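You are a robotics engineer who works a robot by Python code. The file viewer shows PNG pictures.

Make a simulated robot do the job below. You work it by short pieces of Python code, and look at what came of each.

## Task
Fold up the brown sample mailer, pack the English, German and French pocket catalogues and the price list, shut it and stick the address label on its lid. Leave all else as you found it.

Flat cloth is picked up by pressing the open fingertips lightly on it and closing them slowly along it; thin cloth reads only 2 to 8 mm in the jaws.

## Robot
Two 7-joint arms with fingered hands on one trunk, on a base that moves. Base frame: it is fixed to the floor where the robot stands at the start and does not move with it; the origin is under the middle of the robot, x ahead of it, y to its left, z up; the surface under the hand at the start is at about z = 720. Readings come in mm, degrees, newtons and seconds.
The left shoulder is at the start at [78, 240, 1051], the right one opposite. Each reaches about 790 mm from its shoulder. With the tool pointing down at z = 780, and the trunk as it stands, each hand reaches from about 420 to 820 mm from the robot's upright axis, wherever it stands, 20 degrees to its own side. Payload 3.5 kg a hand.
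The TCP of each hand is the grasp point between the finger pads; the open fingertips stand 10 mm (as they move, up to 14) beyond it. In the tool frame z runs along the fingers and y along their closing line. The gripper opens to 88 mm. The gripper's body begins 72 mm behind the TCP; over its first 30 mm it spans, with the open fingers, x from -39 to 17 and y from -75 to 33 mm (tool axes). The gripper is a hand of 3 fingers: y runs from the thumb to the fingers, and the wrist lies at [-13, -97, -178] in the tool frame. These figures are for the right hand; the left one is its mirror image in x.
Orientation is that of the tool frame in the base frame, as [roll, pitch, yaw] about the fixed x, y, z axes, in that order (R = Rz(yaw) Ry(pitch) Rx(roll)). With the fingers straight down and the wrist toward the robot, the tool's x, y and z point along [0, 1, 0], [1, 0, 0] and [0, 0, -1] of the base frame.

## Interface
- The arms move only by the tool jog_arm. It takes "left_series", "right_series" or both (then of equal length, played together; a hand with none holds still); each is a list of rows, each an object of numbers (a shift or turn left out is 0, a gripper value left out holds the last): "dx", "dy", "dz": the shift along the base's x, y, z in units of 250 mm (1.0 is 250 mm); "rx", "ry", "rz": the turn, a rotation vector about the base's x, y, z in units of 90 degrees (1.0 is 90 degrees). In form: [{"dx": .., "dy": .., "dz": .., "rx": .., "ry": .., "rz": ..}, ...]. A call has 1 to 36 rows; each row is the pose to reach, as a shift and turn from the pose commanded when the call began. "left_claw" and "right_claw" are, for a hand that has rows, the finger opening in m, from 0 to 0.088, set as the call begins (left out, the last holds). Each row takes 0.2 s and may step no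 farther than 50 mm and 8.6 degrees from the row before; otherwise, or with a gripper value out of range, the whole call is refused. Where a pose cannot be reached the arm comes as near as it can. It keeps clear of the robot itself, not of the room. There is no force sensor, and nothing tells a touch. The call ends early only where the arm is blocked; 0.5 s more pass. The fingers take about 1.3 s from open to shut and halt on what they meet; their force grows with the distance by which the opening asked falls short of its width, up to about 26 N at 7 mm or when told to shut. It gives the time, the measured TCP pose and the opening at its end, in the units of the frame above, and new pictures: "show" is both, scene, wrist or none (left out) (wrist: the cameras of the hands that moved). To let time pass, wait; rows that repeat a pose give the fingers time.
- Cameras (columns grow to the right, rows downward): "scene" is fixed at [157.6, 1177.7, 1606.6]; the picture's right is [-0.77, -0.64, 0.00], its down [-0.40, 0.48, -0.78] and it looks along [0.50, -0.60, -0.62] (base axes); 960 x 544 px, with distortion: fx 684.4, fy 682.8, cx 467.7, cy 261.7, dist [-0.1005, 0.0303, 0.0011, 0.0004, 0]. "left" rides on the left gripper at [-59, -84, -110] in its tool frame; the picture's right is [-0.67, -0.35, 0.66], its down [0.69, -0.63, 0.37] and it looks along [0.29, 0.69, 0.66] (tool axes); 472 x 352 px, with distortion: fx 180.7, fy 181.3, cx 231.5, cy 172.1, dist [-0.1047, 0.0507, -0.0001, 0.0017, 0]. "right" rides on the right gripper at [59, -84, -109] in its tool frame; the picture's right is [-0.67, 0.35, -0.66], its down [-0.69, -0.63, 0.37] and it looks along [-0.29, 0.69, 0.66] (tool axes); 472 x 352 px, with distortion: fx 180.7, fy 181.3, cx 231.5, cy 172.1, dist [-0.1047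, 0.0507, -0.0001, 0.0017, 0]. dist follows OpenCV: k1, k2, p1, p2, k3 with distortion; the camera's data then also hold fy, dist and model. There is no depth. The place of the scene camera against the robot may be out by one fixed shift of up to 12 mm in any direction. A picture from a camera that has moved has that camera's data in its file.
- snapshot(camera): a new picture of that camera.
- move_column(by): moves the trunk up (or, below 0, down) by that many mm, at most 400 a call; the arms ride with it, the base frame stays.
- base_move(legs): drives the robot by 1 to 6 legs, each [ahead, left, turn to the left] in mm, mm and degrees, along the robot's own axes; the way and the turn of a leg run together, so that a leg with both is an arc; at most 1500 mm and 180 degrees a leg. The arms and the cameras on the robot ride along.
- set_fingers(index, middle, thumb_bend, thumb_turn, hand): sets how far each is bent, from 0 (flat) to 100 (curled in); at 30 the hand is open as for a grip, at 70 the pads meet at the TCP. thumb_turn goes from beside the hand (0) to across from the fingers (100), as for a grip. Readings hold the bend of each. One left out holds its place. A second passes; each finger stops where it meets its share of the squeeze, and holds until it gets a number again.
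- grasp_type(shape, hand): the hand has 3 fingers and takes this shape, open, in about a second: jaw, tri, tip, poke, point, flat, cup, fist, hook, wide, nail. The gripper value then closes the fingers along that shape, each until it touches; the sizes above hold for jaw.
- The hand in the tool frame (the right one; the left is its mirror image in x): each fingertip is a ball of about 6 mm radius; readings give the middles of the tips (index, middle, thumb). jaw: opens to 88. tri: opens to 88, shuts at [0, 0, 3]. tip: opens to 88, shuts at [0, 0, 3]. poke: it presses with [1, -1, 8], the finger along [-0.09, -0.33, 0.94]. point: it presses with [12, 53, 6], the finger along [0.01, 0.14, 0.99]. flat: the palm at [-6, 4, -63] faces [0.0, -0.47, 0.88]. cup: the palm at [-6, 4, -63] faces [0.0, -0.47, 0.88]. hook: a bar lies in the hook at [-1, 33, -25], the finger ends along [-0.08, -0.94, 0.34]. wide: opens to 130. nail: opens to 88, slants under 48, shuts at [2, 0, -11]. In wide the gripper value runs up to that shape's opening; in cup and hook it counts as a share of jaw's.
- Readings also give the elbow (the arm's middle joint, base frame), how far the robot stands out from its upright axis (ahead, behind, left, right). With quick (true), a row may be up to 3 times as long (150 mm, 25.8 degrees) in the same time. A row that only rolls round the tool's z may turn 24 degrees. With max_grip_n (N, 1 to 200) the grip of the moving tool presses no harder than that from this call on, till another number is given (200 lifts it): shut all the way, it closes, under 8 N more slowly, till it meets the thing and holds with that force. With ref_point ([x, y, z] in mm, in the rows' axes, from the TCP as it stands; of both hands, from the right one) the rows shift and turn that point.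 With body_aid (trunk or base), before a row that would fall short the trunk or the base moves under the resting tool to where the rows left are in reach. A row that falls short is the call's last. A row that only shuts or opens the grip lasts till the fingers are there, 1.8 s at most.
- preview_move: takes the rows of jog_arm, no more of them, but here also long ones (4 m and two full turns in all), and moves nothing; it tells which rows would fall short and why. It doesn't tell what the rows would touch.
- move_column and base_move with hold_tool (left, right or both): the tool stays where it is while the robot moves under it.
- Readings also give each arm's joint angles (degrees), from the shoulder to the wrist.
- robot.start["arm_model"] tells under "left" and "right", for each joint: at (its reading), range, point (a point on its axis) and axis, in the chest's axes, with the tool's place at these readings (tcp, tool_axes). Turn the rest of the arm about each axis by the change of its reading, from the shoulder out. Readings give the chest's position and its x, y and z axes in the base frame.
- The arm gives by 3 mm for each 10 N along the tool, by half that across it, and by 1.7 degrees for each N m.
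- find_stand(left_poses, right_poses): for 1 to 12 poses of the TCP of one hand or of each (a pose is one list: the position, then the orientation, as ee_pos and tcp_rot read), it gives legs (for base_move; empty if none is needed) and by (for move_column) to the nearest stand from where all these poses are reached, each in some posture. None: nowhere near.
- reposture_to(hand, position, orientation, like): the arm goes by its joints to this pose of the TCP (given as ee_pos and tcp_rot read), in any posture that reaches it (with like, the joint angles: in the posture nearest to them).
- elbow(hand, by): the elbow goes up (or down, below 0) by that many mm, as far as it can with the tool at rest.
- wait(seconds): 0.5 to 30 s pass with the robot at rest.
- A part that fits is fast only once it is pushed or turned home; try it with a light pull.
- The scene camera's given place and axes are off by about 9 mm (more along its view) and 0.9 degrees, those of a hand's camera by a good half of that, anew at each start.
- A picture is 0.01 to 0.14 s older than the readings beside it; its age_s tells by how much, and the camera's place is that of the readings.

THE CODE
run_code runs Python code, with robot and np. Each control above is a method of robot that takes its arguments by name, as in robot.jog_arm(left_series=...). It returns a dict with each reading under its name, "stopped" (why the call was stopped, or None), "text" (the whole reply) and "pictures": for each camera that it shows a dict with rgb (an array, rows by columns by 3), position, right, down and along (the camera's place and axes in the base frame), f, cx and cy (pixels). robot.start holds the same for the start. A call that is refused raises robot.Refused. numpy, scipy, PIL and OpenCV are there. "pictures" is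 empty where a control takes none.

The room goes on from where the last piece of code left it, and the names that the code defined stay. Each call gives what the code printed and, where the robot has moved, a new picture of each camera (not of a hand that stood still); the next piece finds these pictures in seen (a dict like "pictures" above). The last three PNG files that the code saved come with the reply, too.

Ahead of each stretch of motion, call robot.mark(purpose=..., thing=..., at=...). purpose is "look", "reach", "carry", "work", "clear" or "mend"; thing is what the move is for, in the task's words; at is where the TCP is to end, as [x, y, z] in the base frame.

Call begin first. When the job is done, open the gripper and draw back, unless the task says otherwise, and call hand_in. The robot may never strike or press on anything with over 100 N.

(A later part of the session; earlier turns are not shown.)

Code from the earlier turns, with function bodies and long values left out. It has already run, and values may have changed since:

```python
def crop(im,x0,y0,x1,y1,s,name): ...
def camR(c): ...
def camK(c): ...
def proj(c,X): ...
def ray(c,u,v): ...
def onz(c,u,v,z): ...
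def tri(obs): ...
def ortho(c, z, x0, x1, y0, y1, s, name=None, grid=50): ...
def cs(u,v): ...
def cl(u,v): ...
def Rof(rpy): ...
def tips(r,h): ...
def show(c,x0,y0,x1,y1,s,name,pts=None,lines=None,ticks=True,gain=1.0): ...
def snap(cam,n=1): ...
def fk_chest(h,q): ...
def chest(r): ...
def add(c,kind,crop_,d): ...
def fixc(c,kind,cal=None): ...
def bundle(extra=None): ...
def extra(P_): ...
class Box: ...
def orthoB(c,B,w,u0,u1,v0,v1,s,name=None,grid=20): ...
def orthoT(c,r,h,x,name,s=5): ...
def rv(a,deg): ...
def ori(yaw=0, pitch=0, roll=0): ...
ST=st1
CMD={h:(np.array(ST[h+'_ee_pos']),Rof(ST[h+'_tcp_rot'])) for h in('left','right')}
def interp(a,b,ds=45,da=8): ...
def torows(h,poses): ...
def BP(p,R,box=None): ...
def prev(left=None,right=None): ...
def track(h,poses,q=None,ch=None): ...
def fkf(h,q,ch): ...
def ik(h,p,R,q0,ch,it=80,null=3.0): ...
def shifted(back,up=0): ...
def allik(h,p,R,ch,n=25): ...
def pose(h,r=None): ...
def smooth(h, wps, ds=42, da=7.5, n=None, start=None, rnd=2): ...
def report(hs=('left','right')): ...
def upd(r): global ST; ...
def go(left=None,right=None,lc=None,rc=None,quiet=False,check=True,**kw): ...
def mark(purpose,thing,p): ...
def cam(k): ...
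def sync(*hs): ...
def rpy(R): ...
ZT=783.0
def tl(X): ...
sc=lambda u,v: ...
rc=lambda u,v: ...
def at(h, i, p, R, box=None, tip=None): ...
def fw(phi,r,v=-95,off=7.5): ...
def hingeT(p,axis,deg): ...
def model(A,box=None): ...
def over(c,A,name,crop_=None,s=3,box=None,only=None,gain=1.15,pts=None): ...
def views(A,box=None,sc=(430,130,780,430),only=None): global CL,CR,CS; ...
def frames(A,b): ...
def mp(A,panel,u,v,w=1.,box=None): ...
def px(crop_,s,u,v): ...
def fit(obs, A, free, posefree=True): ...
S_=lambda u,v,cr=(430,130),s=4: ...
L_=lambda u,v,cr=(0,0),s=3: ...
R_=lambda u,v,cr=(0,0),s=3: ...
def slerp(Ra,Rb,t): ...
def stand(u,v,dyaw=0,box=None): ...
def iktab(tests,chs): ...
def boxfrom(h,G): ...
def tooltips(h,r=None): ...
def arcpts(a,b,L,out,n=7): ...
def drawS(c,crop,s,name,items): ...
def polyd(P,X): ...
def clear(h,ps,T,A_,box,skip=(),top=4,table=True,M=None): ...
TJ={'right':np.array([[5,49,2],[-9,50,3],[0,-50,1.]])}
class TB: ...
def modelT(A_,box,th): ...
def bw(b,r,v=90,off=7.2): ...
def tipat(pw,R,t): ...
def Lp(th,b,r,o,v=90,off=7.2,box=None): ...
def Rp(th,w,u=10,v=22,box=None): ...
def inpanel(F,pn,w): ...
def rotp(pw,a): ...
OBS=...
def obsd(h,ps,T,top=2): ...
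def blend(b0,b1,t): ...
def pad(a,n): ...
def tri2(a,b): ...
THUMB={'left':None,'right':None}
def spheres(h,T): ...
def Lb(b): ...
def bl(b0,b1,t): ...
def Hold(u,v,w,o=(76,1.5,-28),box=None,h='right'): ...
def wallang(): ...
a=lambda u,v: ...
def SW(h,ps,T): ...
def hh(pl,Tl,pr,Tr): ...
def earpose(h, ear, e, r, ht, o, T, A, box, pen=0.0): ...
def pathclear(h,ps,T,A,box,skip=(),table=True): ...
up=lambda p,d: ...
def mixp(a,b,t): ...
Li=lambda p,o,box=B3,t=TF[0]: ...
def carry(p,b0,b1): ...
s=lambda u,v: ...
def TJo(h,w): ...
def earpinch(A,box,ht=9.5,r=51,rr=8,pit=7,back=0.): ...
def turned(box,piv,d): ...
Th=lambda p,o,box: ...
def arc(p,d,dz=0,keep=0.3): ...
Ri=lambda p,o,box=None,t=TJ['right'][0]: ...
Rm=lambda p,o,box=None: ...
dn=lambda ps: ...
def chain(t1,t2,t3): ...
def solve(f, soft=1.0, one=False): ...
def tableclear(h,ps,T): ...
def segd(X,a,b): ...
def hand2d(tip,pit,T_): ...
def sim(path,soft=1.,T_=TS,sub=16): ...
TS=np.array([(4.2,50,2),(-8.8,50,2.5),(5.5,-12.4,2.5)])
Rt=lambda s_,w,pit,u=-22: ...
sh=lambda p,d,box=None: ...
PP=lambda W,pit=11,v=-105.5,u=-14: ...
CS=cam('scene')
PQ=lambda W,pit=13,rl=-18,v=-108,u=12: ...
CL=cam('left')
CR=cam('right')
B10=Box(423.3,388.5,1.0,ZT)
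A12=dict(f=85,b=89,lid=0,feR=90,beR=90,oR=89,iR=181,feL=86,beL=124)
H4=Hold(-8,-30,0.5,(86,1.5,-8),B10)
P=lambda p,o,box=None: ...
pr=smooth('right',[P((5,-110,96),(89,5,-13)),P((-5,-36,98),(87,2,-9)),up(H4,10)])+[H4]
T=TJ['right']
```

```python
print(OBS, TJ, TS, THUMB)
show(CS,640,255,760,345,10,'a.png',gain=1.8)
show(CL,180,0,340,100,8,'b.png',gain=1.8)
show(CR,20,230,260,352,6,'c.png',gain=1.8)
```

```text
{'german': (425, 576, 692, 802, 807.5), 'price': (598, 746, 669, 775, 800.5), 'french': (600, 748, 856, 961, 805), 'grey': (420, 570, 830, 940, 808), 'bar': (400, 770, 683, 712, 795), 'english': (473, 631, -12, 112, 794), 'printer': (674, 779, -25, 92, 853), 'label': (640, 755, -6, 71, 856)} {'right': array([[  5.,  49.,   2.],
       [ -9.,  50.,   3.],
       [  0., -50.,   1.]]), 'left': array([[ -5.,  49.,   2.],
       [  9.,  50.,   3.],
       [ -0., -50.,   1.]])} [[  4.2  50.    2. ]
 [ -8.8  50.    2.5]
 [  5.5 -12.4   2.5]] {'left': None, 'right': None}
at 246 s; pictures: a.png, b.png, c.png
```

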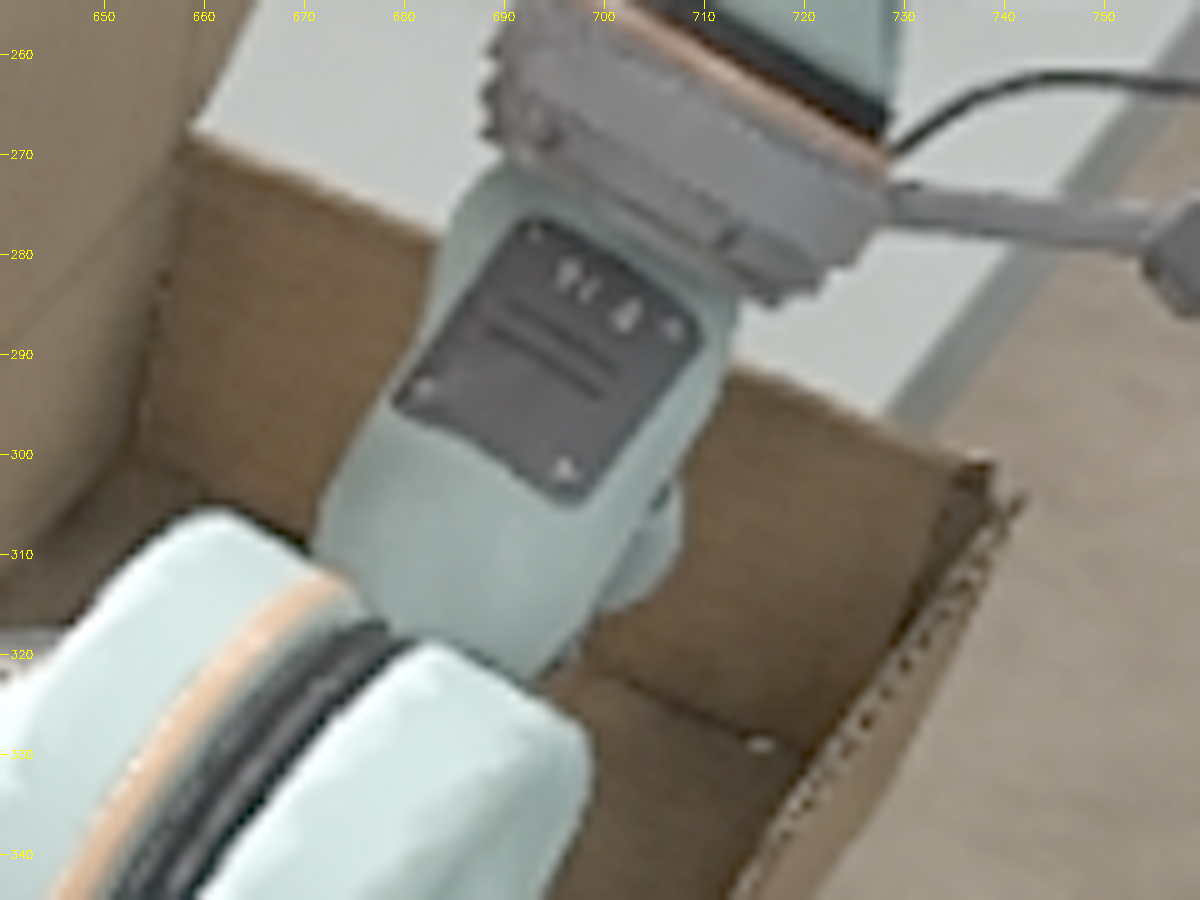

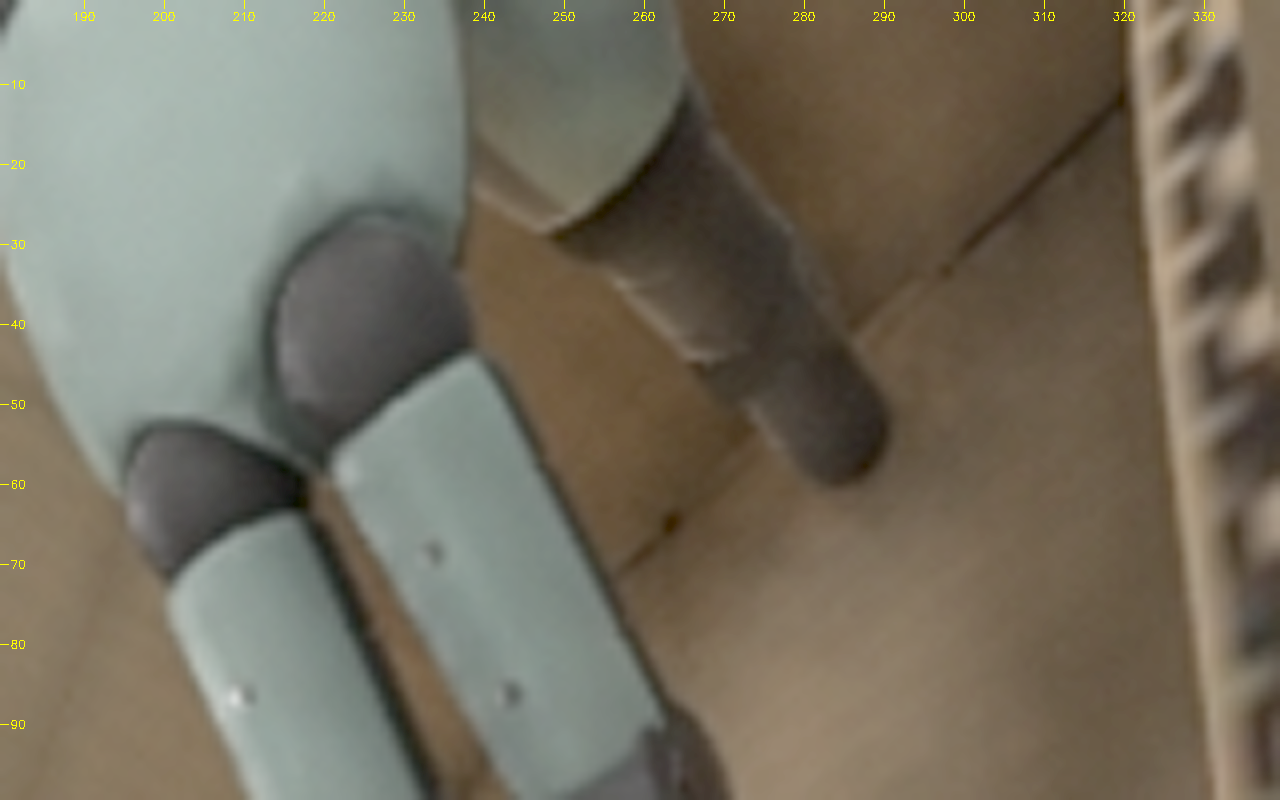

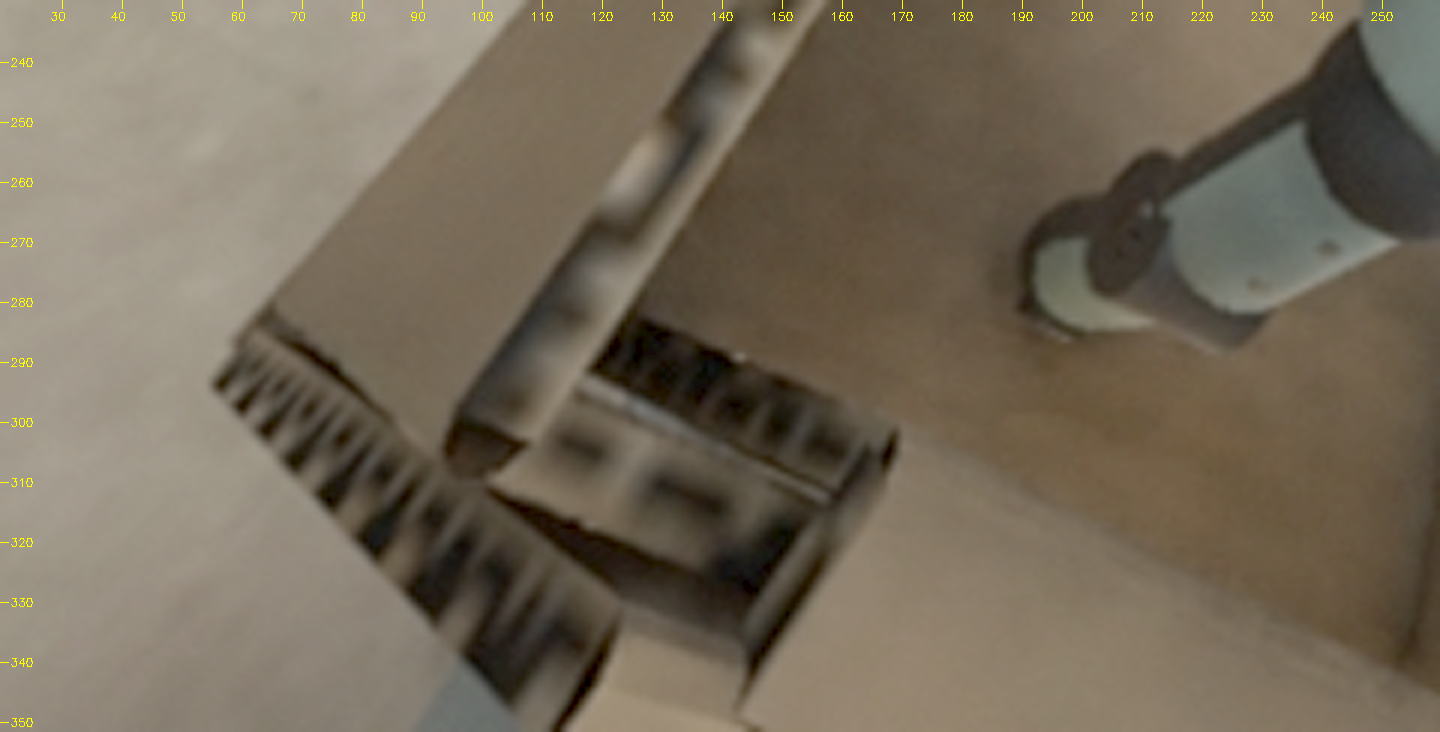

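```python
print([k for k in ST.keys()])
print(ST['text'][:1500])
TSL=TS*[-1,1,1]
Li=lambda p,o,t=TSL[1],box=None:tipat((box or B10).W(p),(box or B10).R@ori(*o),t)
def earmove(p,e0,e1,box=B10,A=A12):
    F0=frames({**A,'beL':e0},box)['beL'];F1=frames({**A,'beL':e1},box)['beL'];D=F1@np.linalg.inv(F0)
    return (D[:3,:3]@p[0]+D[:3,3],D[:3,:3]@p[1])
p0=up(CMD['left'],9)
TC=TJo('left',0)
for e in (124,115,105,95,88):
    p=earmove(p0,124,e); A_={**A12,'beL':e}
    print(e,B10.L(p[0]).round(1),np.round(B10.R.T@p[1],2).tolist(),clear('left',p,TC,A_,B10,skip=('beL','base'),top=3),hh(p,TC,CMD['right'],TJ['right']))
pe=earmove(p0,124,88)
A13={**A12,'beL':81}
for d in (0,20,40,60,80):
    p=up(pe,d); print(d,clear('left',p,TSL,A13,B10,top=3),hh(p,TSL,CMD['right'],TJ['right']))
```

```text
['stopped', 'text', 't', 'left_ee_pos', 'left_tcp_rot', 'left_gripper_width', 'left_shape', 'left_bend', 'left_fingertips', 'left_joint angles', 'left_elbow', 'right_ee_pos', 'right_tcp_rot', 'right_gripper_width', 'right_shape', 'right_bend', 'right_fingertips', 'right_joint angles', 'right_elbow', "right joints allow a turn about the tool's z of", 'trunk travel left (down, up)', 'robot x, y, heading', 'stands out', 'chest position', 'chest axes', 'pictures']
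t: 242.7
left_ee_pos: [457.1, 455.0, 795.0]
left_tcp_rot: [171.6, -9.6, 39.5]
left_gripper_width: 0.0
left_shape: jaw
left_bend: [70.0, 71.0, 70.0, 100.0]
left_fingertips: [[-5.2, 5.9, 3.7], [10.2, 2.6, 3.1], [0.4, -3.5, 2.1]]
left_joint angles: [46.6, 42.6, -33.4, 120.9, 64.3, -82.0, 31.7]
left_elbow: [226.6, 770.7, 862.0]
right_ee_pos: [412.9, 359.7, 789.6]
right_tcp_rot: [178.8, 8.4, 177.1]
right_gripper_width: 81.1
right_shape: jaw
right_bend: [30.0, 30.0, 36.0, 98.0]
right_fingertips: [[5.3, 49.0, 2.2], [-10.0, 50.4, 3.3], [-0.8, -49.7, 1.5]]
right_joint angles: [68.1, 45.3, -55.6, 112.9, 89.0, -69.3, 4.0]
right_elbow: [294.8, -8.1, 936.8]
right joints allow a turn about the tool's z of: [130.0, -160.0]
trunk travel left (down, up): [-138.0, 317.0]
robot x, y, heading: [-55.0, 366.3, 0.0]
stands out: [545.0, 260.0, 474.0, 444.0]
chest position: [-6.1, 370.6, 1054.0]
chest axes: [[0.9654, 0.0, -0.2607], [-0.0001, 1.0, -0.0002], [0.2607, 0.0002, 0.9654]]
124 [37.3 66.5 16.1] [[0.77, 0.59, 0.22], [0.61, -0.79, -0.01], [0.17, 0.14, -0.98]] [(6.1, 'table', 'th7'), (6.8, 'b', 'mid3'), (9.9, 'lid', 'mid2')] (33.1, 'idx4', 'mid4')
115 [31.4 72.3 16.2] [[0.86, 0.46, 0.21], [0.48, -0.87, -0.05], [0.16, 0.14, -0.98]] [(6.2, 'table', 'th7'), (12.1, 'feL', 'th1'), (15.7, 'b', 'mid4')] (30.2, 'idx4', 'mid4')
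105 [26.  79.8 16.3] [[0.93, 0.3, 0.2], [0.33, -0.94, -0.09], [0.16, 0.15, -0.98]] [(5.2, 'feL', 'th2'), (6.3, 'table', 'th7'), (19.4, 'oL', 'th7')] (31.7, 'idx4', 'mid4')
95 [22.  88.1 16.3] [[0.97, 0.14, 0.18], [0.16, -0.98, -0.12], [0.16, 0.15, -0.98]] [(3.2, 'feL', 'th2'), (6.3, 'table', 'th7'), (12.2, 'oL', 'th7')] (37.7, 'idx4', 'mid4')
88 [20.  94.2 16.4] [[0.99, 0.02, 0.17], [0.04, -0.99, -0.15], [0.16, 0.15, -0.97]] [(6.4, 'table', 'th7'), (6.6, 'feL', 'th2'), (7.7, 'oL', 'th7')] (40.4, 'mid4', 'mid4')
0 [(-7.7, 'beL', 'th5'), (3.1, 'base', 'th7'), (3.9, 'oL', 'th7')] (13.2, 'idx7', 'mid5')
20 [(-7.7, 'beL', 'th5'), (11.9, 'feL', 'th5'), (23.1, 'base', 'th7')] (15.4, 'idx7', 'mid4')
40 [(-2.9, 'beL', 'th6'), (14.5, 'feL', 'th6'), (35.2, 'b', 'mid7')] (22.3, 'idx7', 'mid3')
60 [(8.3, 'beL', 'th7'), (21.3, 'feL', 'th7'), (35.5, 'lid', 'mid7')] (32.7, 'idx7', 'mid2')
80 [(24.3, 'beL', 'th7'), (35.2, 'feL', 'th7'), (35.9, 'lid', 'mid7')] (45.5, 'idx7', 'mid1')
at 246 s; pictures: none, as the robot has not moved
```

```python
rel=[earmove(up(CMD['left'],7),124,122)]+[earmove(p0,124,e) for e in (116,108.5,101,93.5,87,83)]
pe=rel[-1]
print(prev(left=rel))
print(clear('left',pe,TC,{**A12,'beL':83},B10,skip=('beL','base'),top=3),clear('left',pe,TSL,A13,B10,top=3))
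Lm=lambda u,s,w,yaw,pit=45,rl=0:Li((u,s,w),(-yaw,pit,rl))
Lt=lambda s_,w,pit,u=-22:Li((u,s_,w),(-90,pit,0),TSL[2])
wp=[sh(up(pe,40),(0,1,0),B10),sh(up(pe,80),(-4,6,0),B10),Lm(-40,165,105,86,12),Lm(-98,215,45,77,36),Lm(-104,223,-15,73,45),Lm(-100,223,-42,73),Lm(-48,223,-42,73)]
ap=smooth('left',wp,start=pe)
print(len(ap))
for i,p in enumerate(ap): print(i,B10.L(p[0]+p[1]@TSL[1]).round(0),clear('left',p,TSL,A13,B10,table=False,top=2),round(float(np.min(tableclear('left',p,TSL)[0])),1) if isinstance(tableclear('left',p,TSL),tuple) else tableclear('left',p,TSL),obsd('left',p,TSL,1),hh(p,TSL,CMD['right'],TJ['right'])[0])
raise_=[Lm(*x) for x in [(-48,220,-15,73),(-48,213,13,73),(-46,201,41,75),(-40,182,67,79),(-30,156,87,84),(-20,127,97,89),(-12,99,96,90)]]+[Lt(118.5,41,45)]
for i,p in enumerate(raise_): print(i,clear('left',p,TSL,A13,B10,skip=('oL','iL'),table=False,top=2),tableclear('left',p,TSL),obsd('left',p,TSL,1),hh(p,TSL,CMD['right'],TJ['right'])[0])
print(prev(left=rel+ap))
print(prev(left=(rel[-1:]+ap[::2]+raise_)))
```

```text
every row is in reach
left fingertips at the last pose, as now bent (base frame): [[435.0, 481.0, 797.0], [450.0, 484.0, 799.0], [440.0, 491.0, 796.0]]
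[(5.4, 'oL', 'th7'), (6.4, 'table', 'th7'), (10.7, 'feL', 'th2')] [(-6.7, 'beL', 'th6'), (3.1, 'oL', 'th7'), (3.2, 'base', 'th7')]
12
0 [25. 49. 48.] [(-6.1, 'beL', 'th6'), (14.6, 'feL', 'th6')] 30.2 [(135.2, 'bar', 'cam')] 19.4
1 [22. 54. 89.] [(12.1, 'beL', 'th7'), (22.5, 'feL', 'th7')] 71.3 [(168.6, 'bar', 'cam')] 41.2
2 [  3.  86. 103.] [(40.7, 'feL', 'idx7'), (43.5, 'beL', 'th7')] 84.6 [(158.3, 'bar', 'th5')] 74.7
3 [-17. 122. 104.] [(31.5, 'feL', 'idx7'), (49.1, 'beL', 'mid7')] 85.7 [(131.3, 'bar', 'th6')] 107.5
4 [-38. 156.  99.] [(49.1, 'feL', 'mid7'), (55.8, 'f', 'idx7')] 82.8 [(107.8, 'bar', 'th7')] 139.4
5 [-59. 181.  85.] [(56.7, 'iL', 'th7'), (66.9, 'feL', 'idx7')] 76.3 [(92.8, 'bar', 'th6')] 163.5
6 [-77. 196.  67.] [(44.1, 'iL', 'th7'), (61.4, 'oL', 'mid7')] 76.0 [(90.1, 'bar', 'th6')] 179.8
7 [-92. 209.  45.] [(43.6, 'iL', 'mid7'), (49.9, 'oL', 'mid7')] 71.9 [(96.3, 'bar', 'th5')] 196.0
8 [-101.  219.   13.] [(29.6, 'iL', 'mid7'), (43.6, 'oL', 'mid7')] 68.3 [(95.0, 'bar', 'palm')] 207.3
9 [-102.  223.  -26.] [(32.9, 'iL', 'mid5'), (52.6, 'oL', 'mid7')] 68.4 [(92.5, 'bar', 'mid1')] 213.5
10 [-69. 223. -42.] [(8.8, 'iL', 'mid3'), (51.4, 'oL', 'mid6')] 35.0 [(59.9, 'bar', 'palm')] 204.5
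11 [-48. 223. -42.] [(4.1, 'iL', 'mid2'), (51.4, 'oL', 'mid6')] 14.1 [(39.0, 'bar', 'palm')] 199.0
0 [(100.7, 'base', 'idx7'), (103.4, 'feL', 'idx7')] (14.0, 'mid7') [(39.0, 'bar', 'palm')] 192.4
1 [(93.3, 'base', 'idx7'), (94.5, 'feL', 'idx7')] (17.8, 'mid7') [(47.1, 'bar', 'palm')] 183.8
2 [(82.7, 'feL', 'idx7'), (85.3, 'f', 'idx7')] (37.6, 'th7') [(51.8, 'bar', 'th2')] 171.8
3 [(64.0, 'feL', 'idx7'), (69.7, 'f', 'idx7')] (35.4, 'th7') [(55.5, 'bar', 'th2')] 155.1
4 [(42.5, 'feL', 'idx7'), (54.5, 'f', 'idx7')] (41.5, 'th7') [(59.2, 'german', 'wrist')] 133.2
5 [(27.1, 'feL', 'idx7'), (44.7, 'beL', 'mid7')] (47.2, 'th7') [(55.1, 'german', 'wrist')] 108.6
6 [(24.9, 'feL', 'idx7'), (34.0, 'beL', 'th7')] (45.9, 'th7') [(51.4, 'german', 'wrist')] 82.5
7 [(0.8, 'feL', 'th7'), (20.5, 'beL', 'th7')] (35.0, 'th7') [(40.0, 'german', 'wrist')] 55.4
every row is in reach
left fingertips at the last pose, as now bent (base frame): [[348.0, 636.0, 710.0], [361.0, 642.0, 708.0], [350.0, 644.0, 703.0]]
every row is in reach
left fingertips at the last pose, as now bent (base frame): [[399.0, 493.0, 837.0], [414.0, 496.0, 835.0], [404.0, 501.0, 830.0]]
at 249 s; pictures: scene
```

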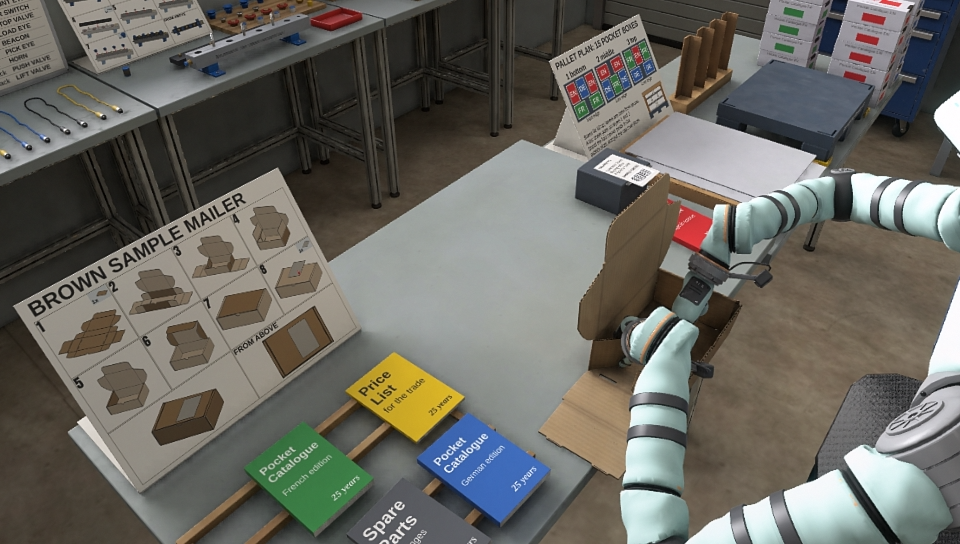

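```python
def relp(e,t,dz=9):
    p=earmove(up(CMD['left'],dz),139,e)
    return (p[0],rv([0,0,1],12*t)@p[1])
es=[135,127,118.5,110,101.5,93,86,83]
rel=[relp(e,(139-e)/56,7 if i==0 else 9) for i,e in enumerate(es)]
for e,p in zip(es,rel): print(e,B10.L(p[0]).round(1),(B10.R.T@p[1][:,1]).round(2),clear('left',p,TC,{**A12,'beL':e},B10,skip=('beL','base'),top=3),hh(p,TC,CMD['right'],TJ['right'])[0])
pe=rel[-1]
for d in (0,20,40,60,80):
    p=up(pe,d); print(d,clear('left',p,TSL,A13,B10,top=3),hh(p,TSL,CMD['right'],TJ['right']))
print(prev(left=rel))
show(CS,580,325,650,385,14,'a.png',gain=1.6,lines=[model({**A12,'beL':139},B10)['beL']])
```

```text
135 [34.6 69.  14.1] [ 0.55 -0.82  0.14] [(4.2, 'table', 'th7'), (10.6, 'b', 'mid4'), (14.2, 'lid', 'mid2')] 31.3
127 [29.7 74.5 16.2] [ 0.46 -0.88  0.15] [(6.2, 'table', 'th7'), (9.9, 'feL', 'th1'), (17.6, 'b', 'mid4')] 30.6
118.5 [25.3 81.  16.3] [ 0.35 -0.92  0.15] [(3.6, 'feL', 'th2'), (6.3, 'table', 'th7'), (18.4, 'oL', 'th7')] 32.7
110 [22.  88.1 16.3] [ 0.24 -0.96  0.15] [(0.7, 'feL', 'th2'), (6.3, 'table', 'th7'), (12.2, 'oL', 'th7')] 37.6
101.5 [19.7 95.6 16.4] [ 0.13 -0.98  0.15] [(4.0, 'feL', 'th2'), (6.4, 'table', 'th7'), (6.9, 'oL', 'th7')] 43.4
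93 [ 18.6 103.3  16.4] [ 0.01 -0.99  0.16] [(4.4, 'oL', 'th7'), (6.4, 'table', 'th7'), (11.2, 'feL', 'th2')] 47.8
86 [ 18.5 109.7  16.4] [-0.08 -0.98  0.16] [(4.4, 'oL', 'th7'), (6.4, 'table', 'th7'), (13.2, 'feL', 'idx7')] 52.6
83 [ 18.8 112.5  16.4] [-0.12 -0.98  0.16] [(4.4, 'oL', 'th7'), (6.4, 'table', 'th7'), (11.7, 'feL', 'idx2')] 54.8
0 [(1.8, 'beL', 'th7'), (3.1, 'oL', 'th7'), (5.1, 'table', 'th7')] (28.2, 'idx7', 'mid5')
20 [(1.7, 'beL', 'th7'), (18.3, 'feL', 'th7'), (23.1, 'oL', 'th7')] (29.8, 'idx7', 'mid4')
40 [(1.7, 'beL', 'th7'), (19.8, 'feL', 'th7'), (31.6, 'lfL', 'flange')] (35.6, 'idx7', 'mid3')
60 [(8.3, 'beL', 'th7'), (23.9, 'feL', 'th7'), (32.0, 'lfL', 'flange')] (45.1, 'idx7', 'mid2')
80 [(24.9, 'beL', 'th7'), (35.8, 'lfL', 'flange'), (37.0, 'feL', 'th7')] (57.3, 'idx7', 'mid2')
every row is in reach
left fingertips at the last pose, as now bent (base frame): [[434.0, 495.0, 797.0], [449.0, 497.0, 799.0], [440.0, 505.0, 796.0]]
at 251 s; pictures: scene, a.png
```

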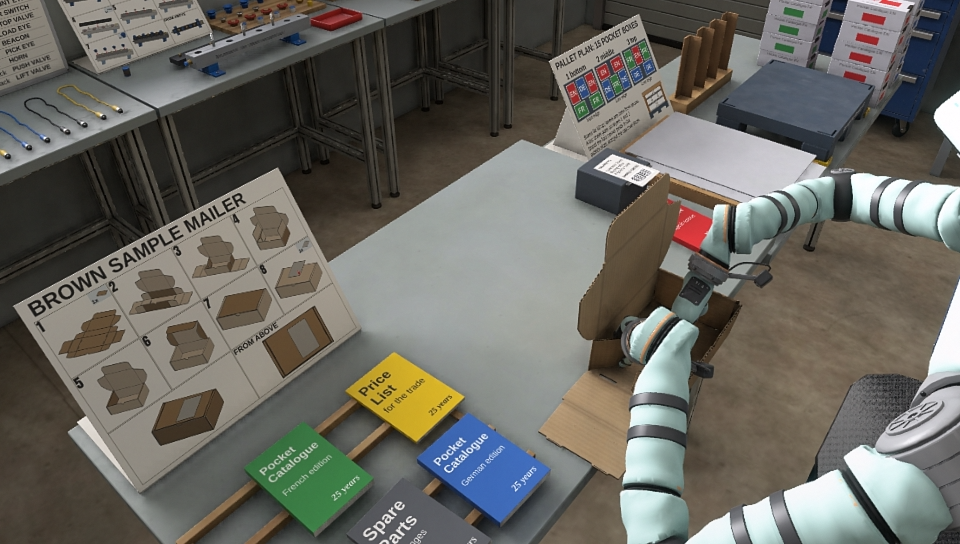

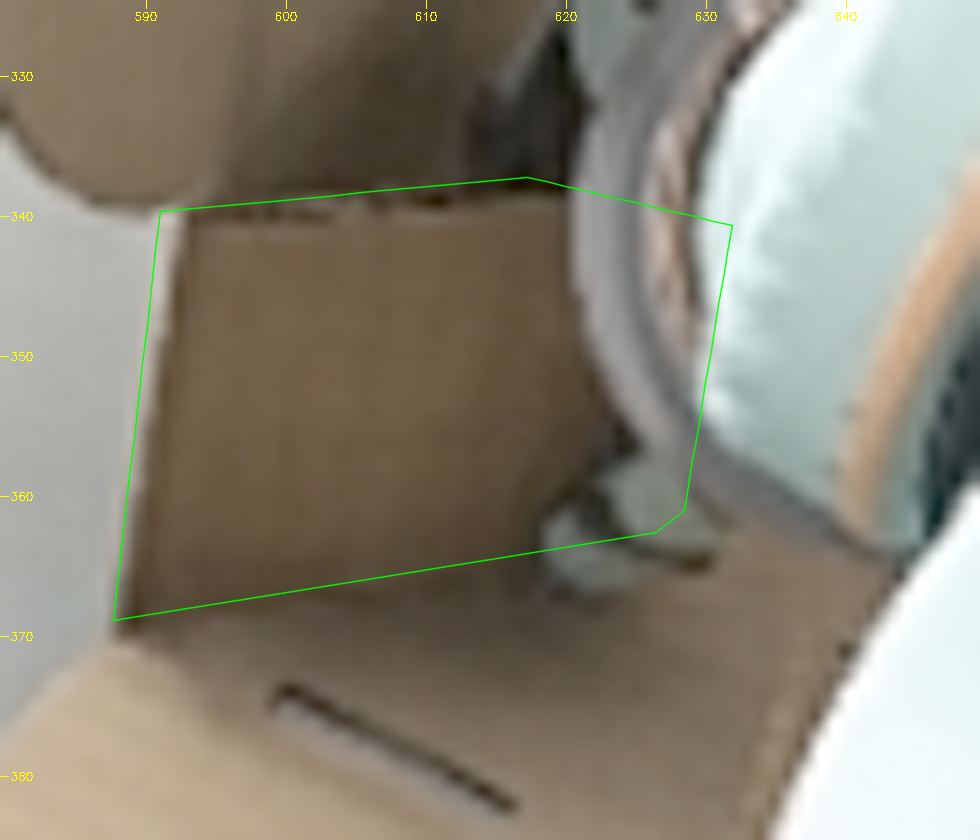

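```python
T10=TJo('left',10)
es=[137,130,121,111,101,92,86,84,84]
dz=[7,12,18,24,30,37,48,64,86]
rel=[relp(e,(139-e)/56,d) for e,d in zip(es,dz)]
for e,p in zip(es,rel): print(e,B10.L(p[0]).round(1),clear('left',p,T10,{**A12,'beL':e},B10,skip=('beL','base'),top=3),hh(p,T10,CMD['right'],TJ['right'])[0])
pe=rel[-1]
wp=[Lm(-40,165,108,86,12),Lm(-98,215,50,77,36),Lm(-104,223,-15,73,45),Lm(-102,223,-42,73)]
ap=smooth('left',wp,start=pe)
TL=TJ['left']
for i,p in enumerate(ap): print(i,B10.L(p[0]+p[1]@TSL[1]).round(0),clear('left',p,TL,A13,B10,table=False,top=2),tableclear('left',p,TL),obsd('left',p,TL,1),hh(p,TL,CMD['right'],TJ['right'])[0])
print(prev(left=rel+ap))
```

```text
137 [35.9 67.8 14.1] [(2.9, 'table', 'th7'), (6.6, 'b', 'mid4'), (11.1, 'lid', 'mid2')] 32.2
130 [31.4 72.4 19.2] [(8.0, 'table', 'th7'), (10.4, 'feL', 'th2'), (13.3, 'b', 'mid4')] 30.4
121 [26.5 79.1 25.2] [(7.1, 'feL', 'th2'), (14.0, 'table', 'th7'), (20.8, 'oL', 'th7')] 32.0
111 [22.3 87.3 31.3] [(8.2, 'feL', 'th3'), (20.1, 'table', 'th7'), (20.6, 'oL', 'th7')] 37.4
101 [19.7 96.2 37.4] [(12.6, 'feL', 'th4'), (24.2, 'oL', 'th7'), (26.1, 'table', 'th7')] 46.2
92 [ 18.7 104.6  44.4] [(18.5, 'feL', 'th5'), (31.1, 'oL', 'th7'), (33.1, 'table', 'th7')] 54.3
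86 [ 18.8 110.3  55.4] [(18.2, 'feL', 'idx7'), (33.4, 'lfL', 'flange'), (37.7, 'b', 'mid7')] 62.1
84 [ 19.1 112.4  71.4] [(20.4, 'feL', 'idx7'), (32.4, 'lfL', 'flange'), (38.1, 'b', 'mid7')] 71.3
84 [ 19.2 112.7  93.4] [(35.1, 'feL', 'idx7'), (35.3, 'lfL', 'flange'), (38.3, 'lid', 'mid7')] 82.9
0 [ 11.  81. 102.] [(44.0, 'feL', 'idx7'), (45.2, 'beL', 'mid7')] (79.1, 'th7') [(129.6, 'bar', 'th7')] 70.5
1 [ -8. 112. 104.] [(31.0, 'feL', 'idx7'), (44.5, 'beL', 'mid7')] (80.3, 'th7') [(106.1, 'bar', 'th7')] 97.5
2 [-28. 143. 104.] [(42.2, 'feL', 'mid7'), (54.5, 'f', 'idx7')] (78.6, 'th7') [(86.5, 'bar', 'th7')] 127.0
3 [-49. 170.  96.] [(59.8, 'feL', 'mid7'), (61.8, 'iL', 'th7')] (73.1, 'th7') [(74.3, 'bar', 'th7')] 153.2
4 [-66. 187.  82.] [(47.7, 'iL', 'th7'), (72.9, 'feL', 'mid7')] (69.1, 'th7') [(72.6, 'bar', 'th7')] 170.4
5 [-81. 200.  65.] [(47.4, 'iL', 'th7'), (60.7, 'oL', 'mid7')] (74.7, 'th7') [(82.1, 'bar', 'th7')] 184.7
6 [-94. 212.  44.] [(43.5, 'iL', 'mid7'), (50.8, 'oL', 'mid7')] (73.0, 'mid7') [(97.1, 'bar', 'th7')] 199.0
7 [-101.  220.   12.] [(29.2, 'iL', 'mid7'), (43.5, 'oL', 'mid7')] (68.1, 'mid7') [(95.1, 'bar', 'palm')] 207.4
8 [-103.  223.  -23.] [(33.1, 'iL', 'mid5'), (51.4, 'oL', 'mid7')] (68.9, 'mid7') [(93.3, 'bar', 'mid1')] 213.0
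9 [-102.  223.  -42.] [(37.4, 'iL', 'mid4'), (59.3, 'oL', 'mid6')] (67.8, 'mid7') [(92.2, 'bar', 'mid1')] 215.5
every row is in reach
left fingertips at the last pose, as now bent (base frame): [[294.0, 635.0, 710.0], [307.0, 642.0, 708.0], [296.0, 643.0, 703.0]]
at 253 s; pictures: scene
```

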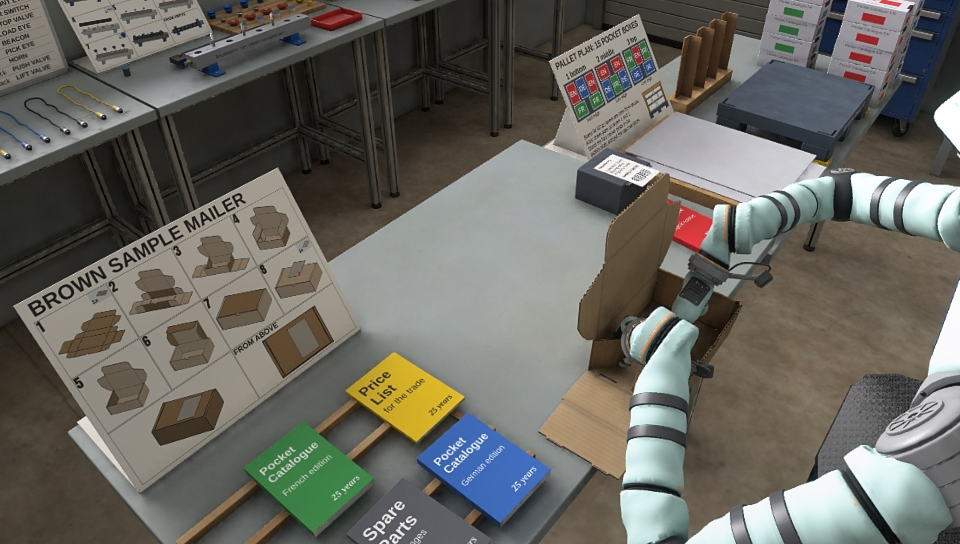

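```python
mark('clear','mailer back left ear',pe)
r=go(left=[up(CMD['left'],4.5)]+rel,lc=10,quiet=True)
if not r['stopped']:
    mark('reach','mailer left side wall',ap[-1])
    r=go(left=ap,lc=88,quiet=True)
report()
views(A13,B10,sc=(480,230,800,520))
```

```text
left tcp [-136.8  275.4  -71.9] err [-1.4  0.1  3.7] [-0.2 -0.4  0.3] open 80.9 tips [[-130.4, 238.7, -37.3], [-116.9, 243.4, -38.0], [-147.0, 308.5, -108.9]] q [-7.0, 40.0, 9.0, 102.0, 150.0, -86.0, -70.0]
right tcp [-17.9  -8.1   7.3] err [-0.7  0.5  5.4] [-0.4 -0.7  0.2] open 75.5 tips [[-20.7, 42.6, 6.3], [-6.9, 41.4, 6.7], [-20.9, -56.6, 6.1]] q [68.0, 46.0, -56.0, 113.0, 90.0, -70.0, 4.0]
at 259 s; pictures: scene, left, a.png, b.png, c.png
```

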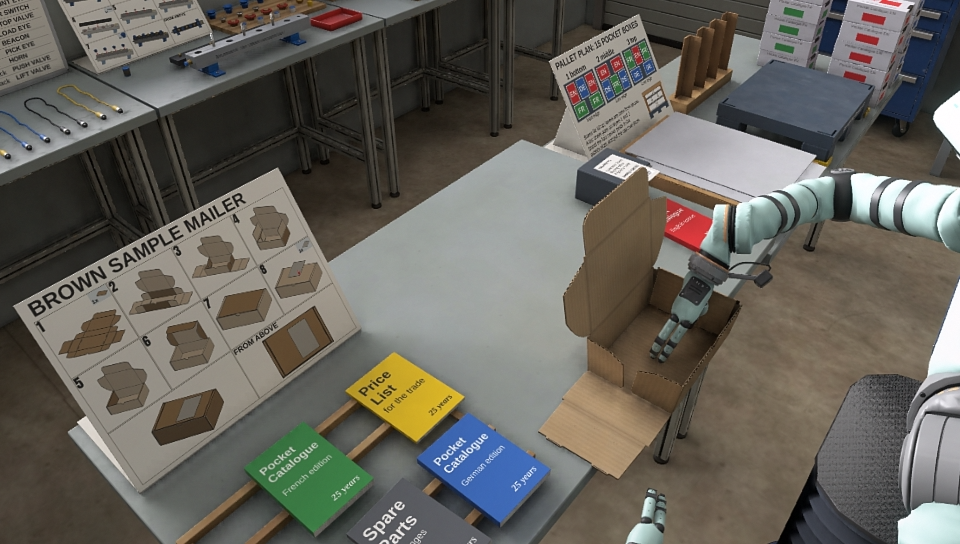

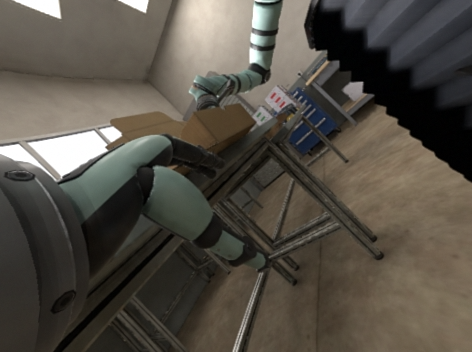

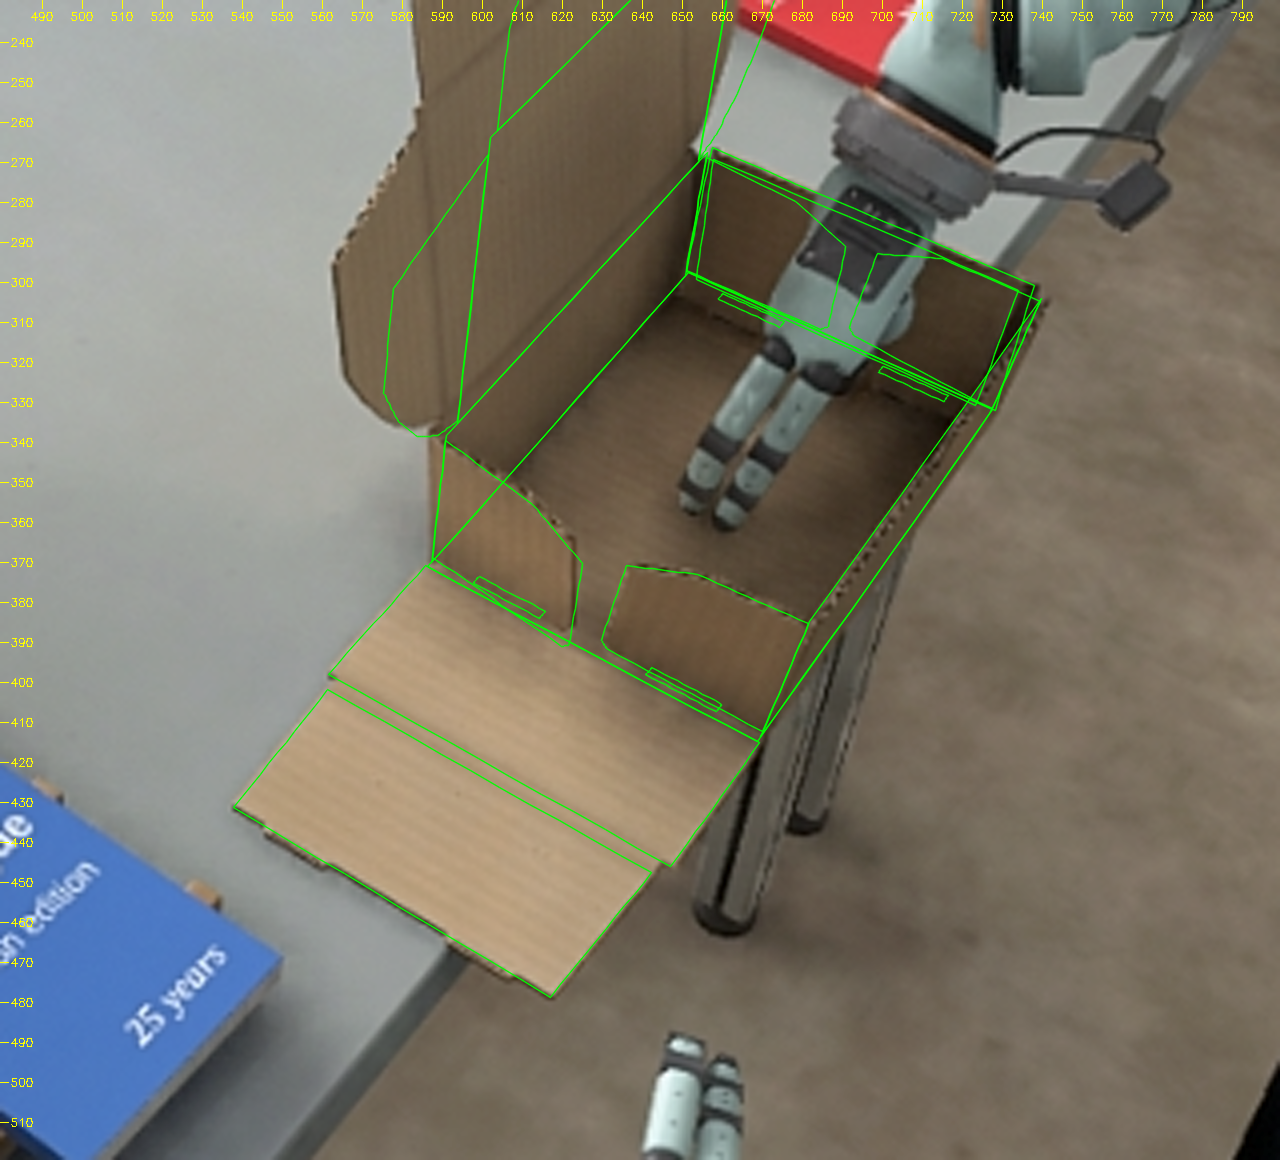

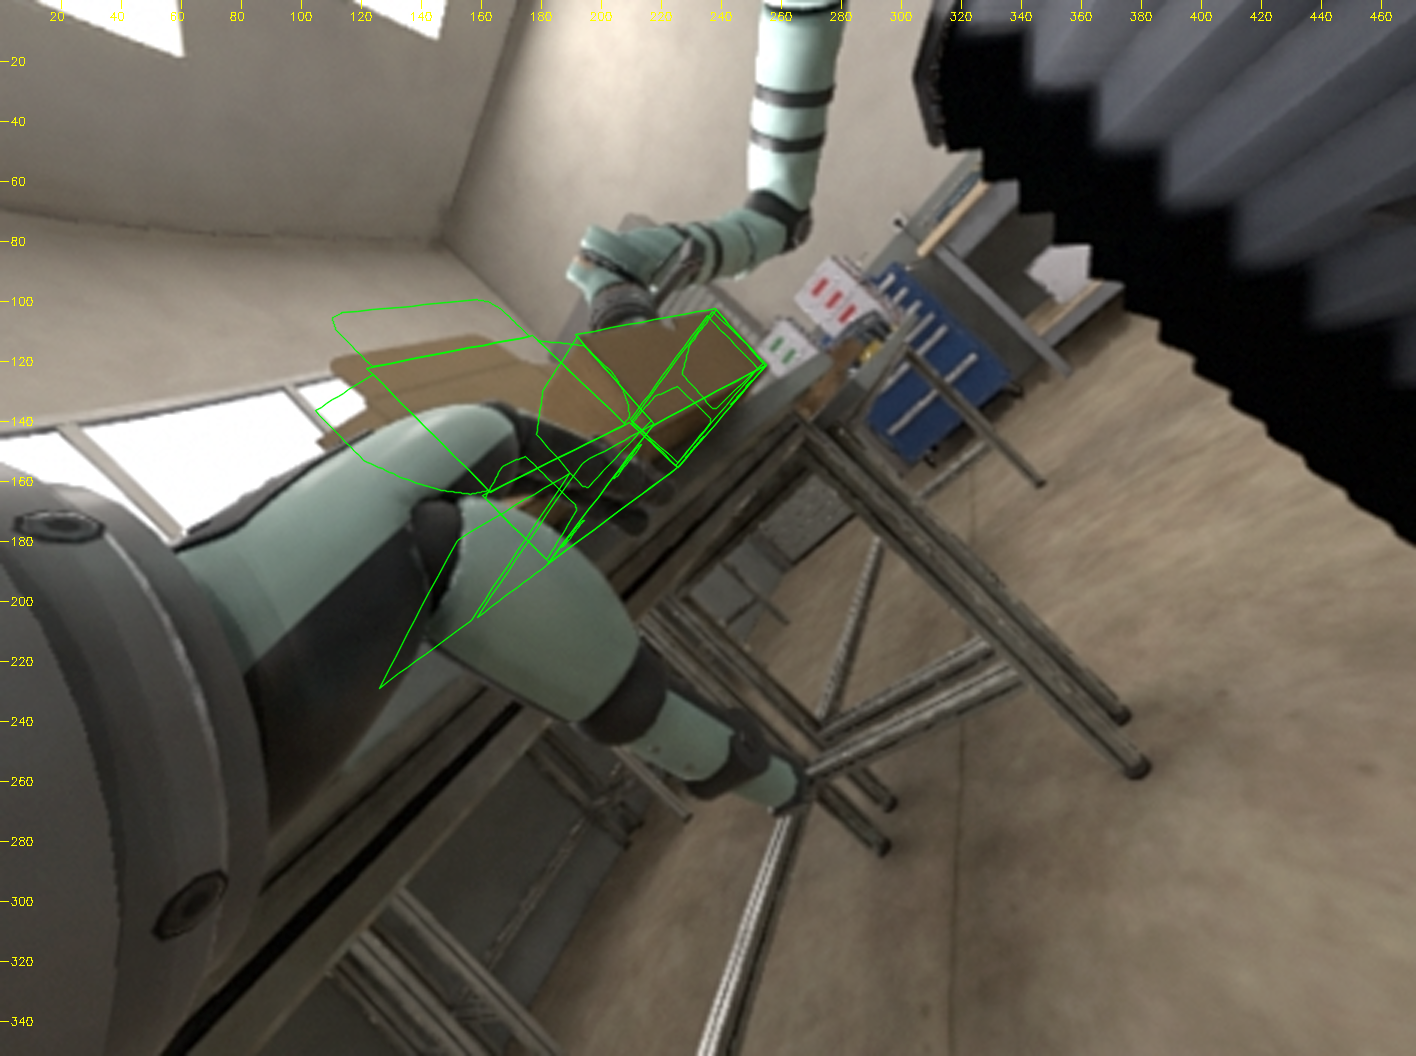

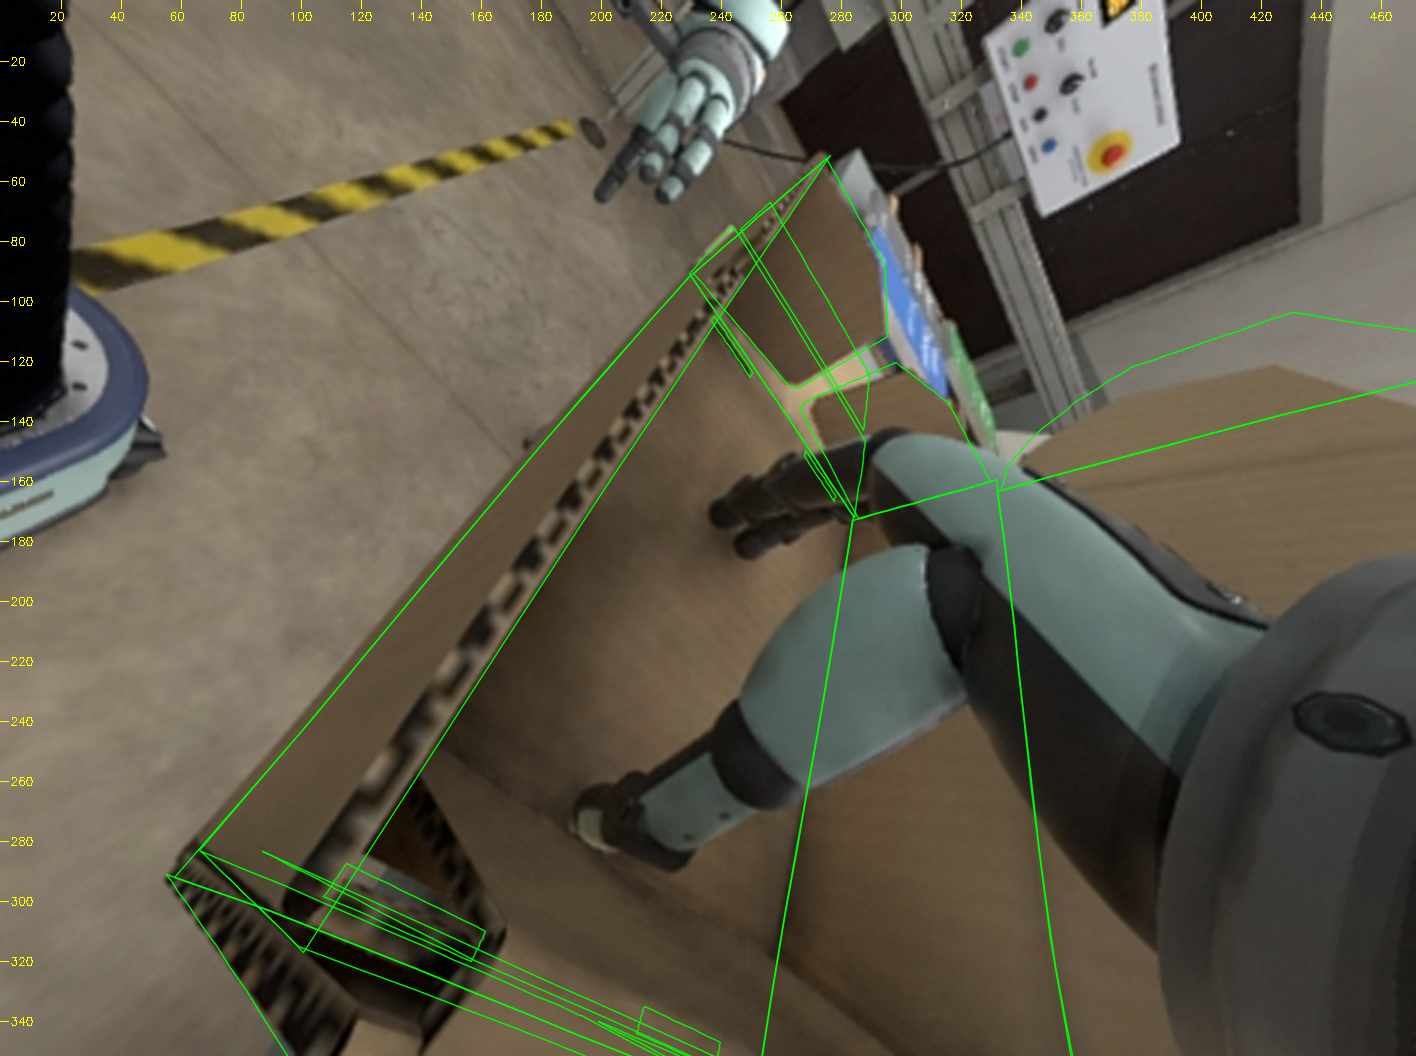

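```python
s=lambda u,v:(CS,(u,v))
for b_,ir in ((82,163),):
    A14={**A13,'b':b_,'iR':ir,'lid':0,'f':84}
    over(CS,A14,'a.png',(520,150,780,440),4,B10,None)
show(CS,640,255,760,355,10,'b.png',gain=1.8)
show(CR,20,230,300,352,5,'c.png',gain=1.8)
```

```text
at 259 s; pictures: a.png, b.png, c.png
```

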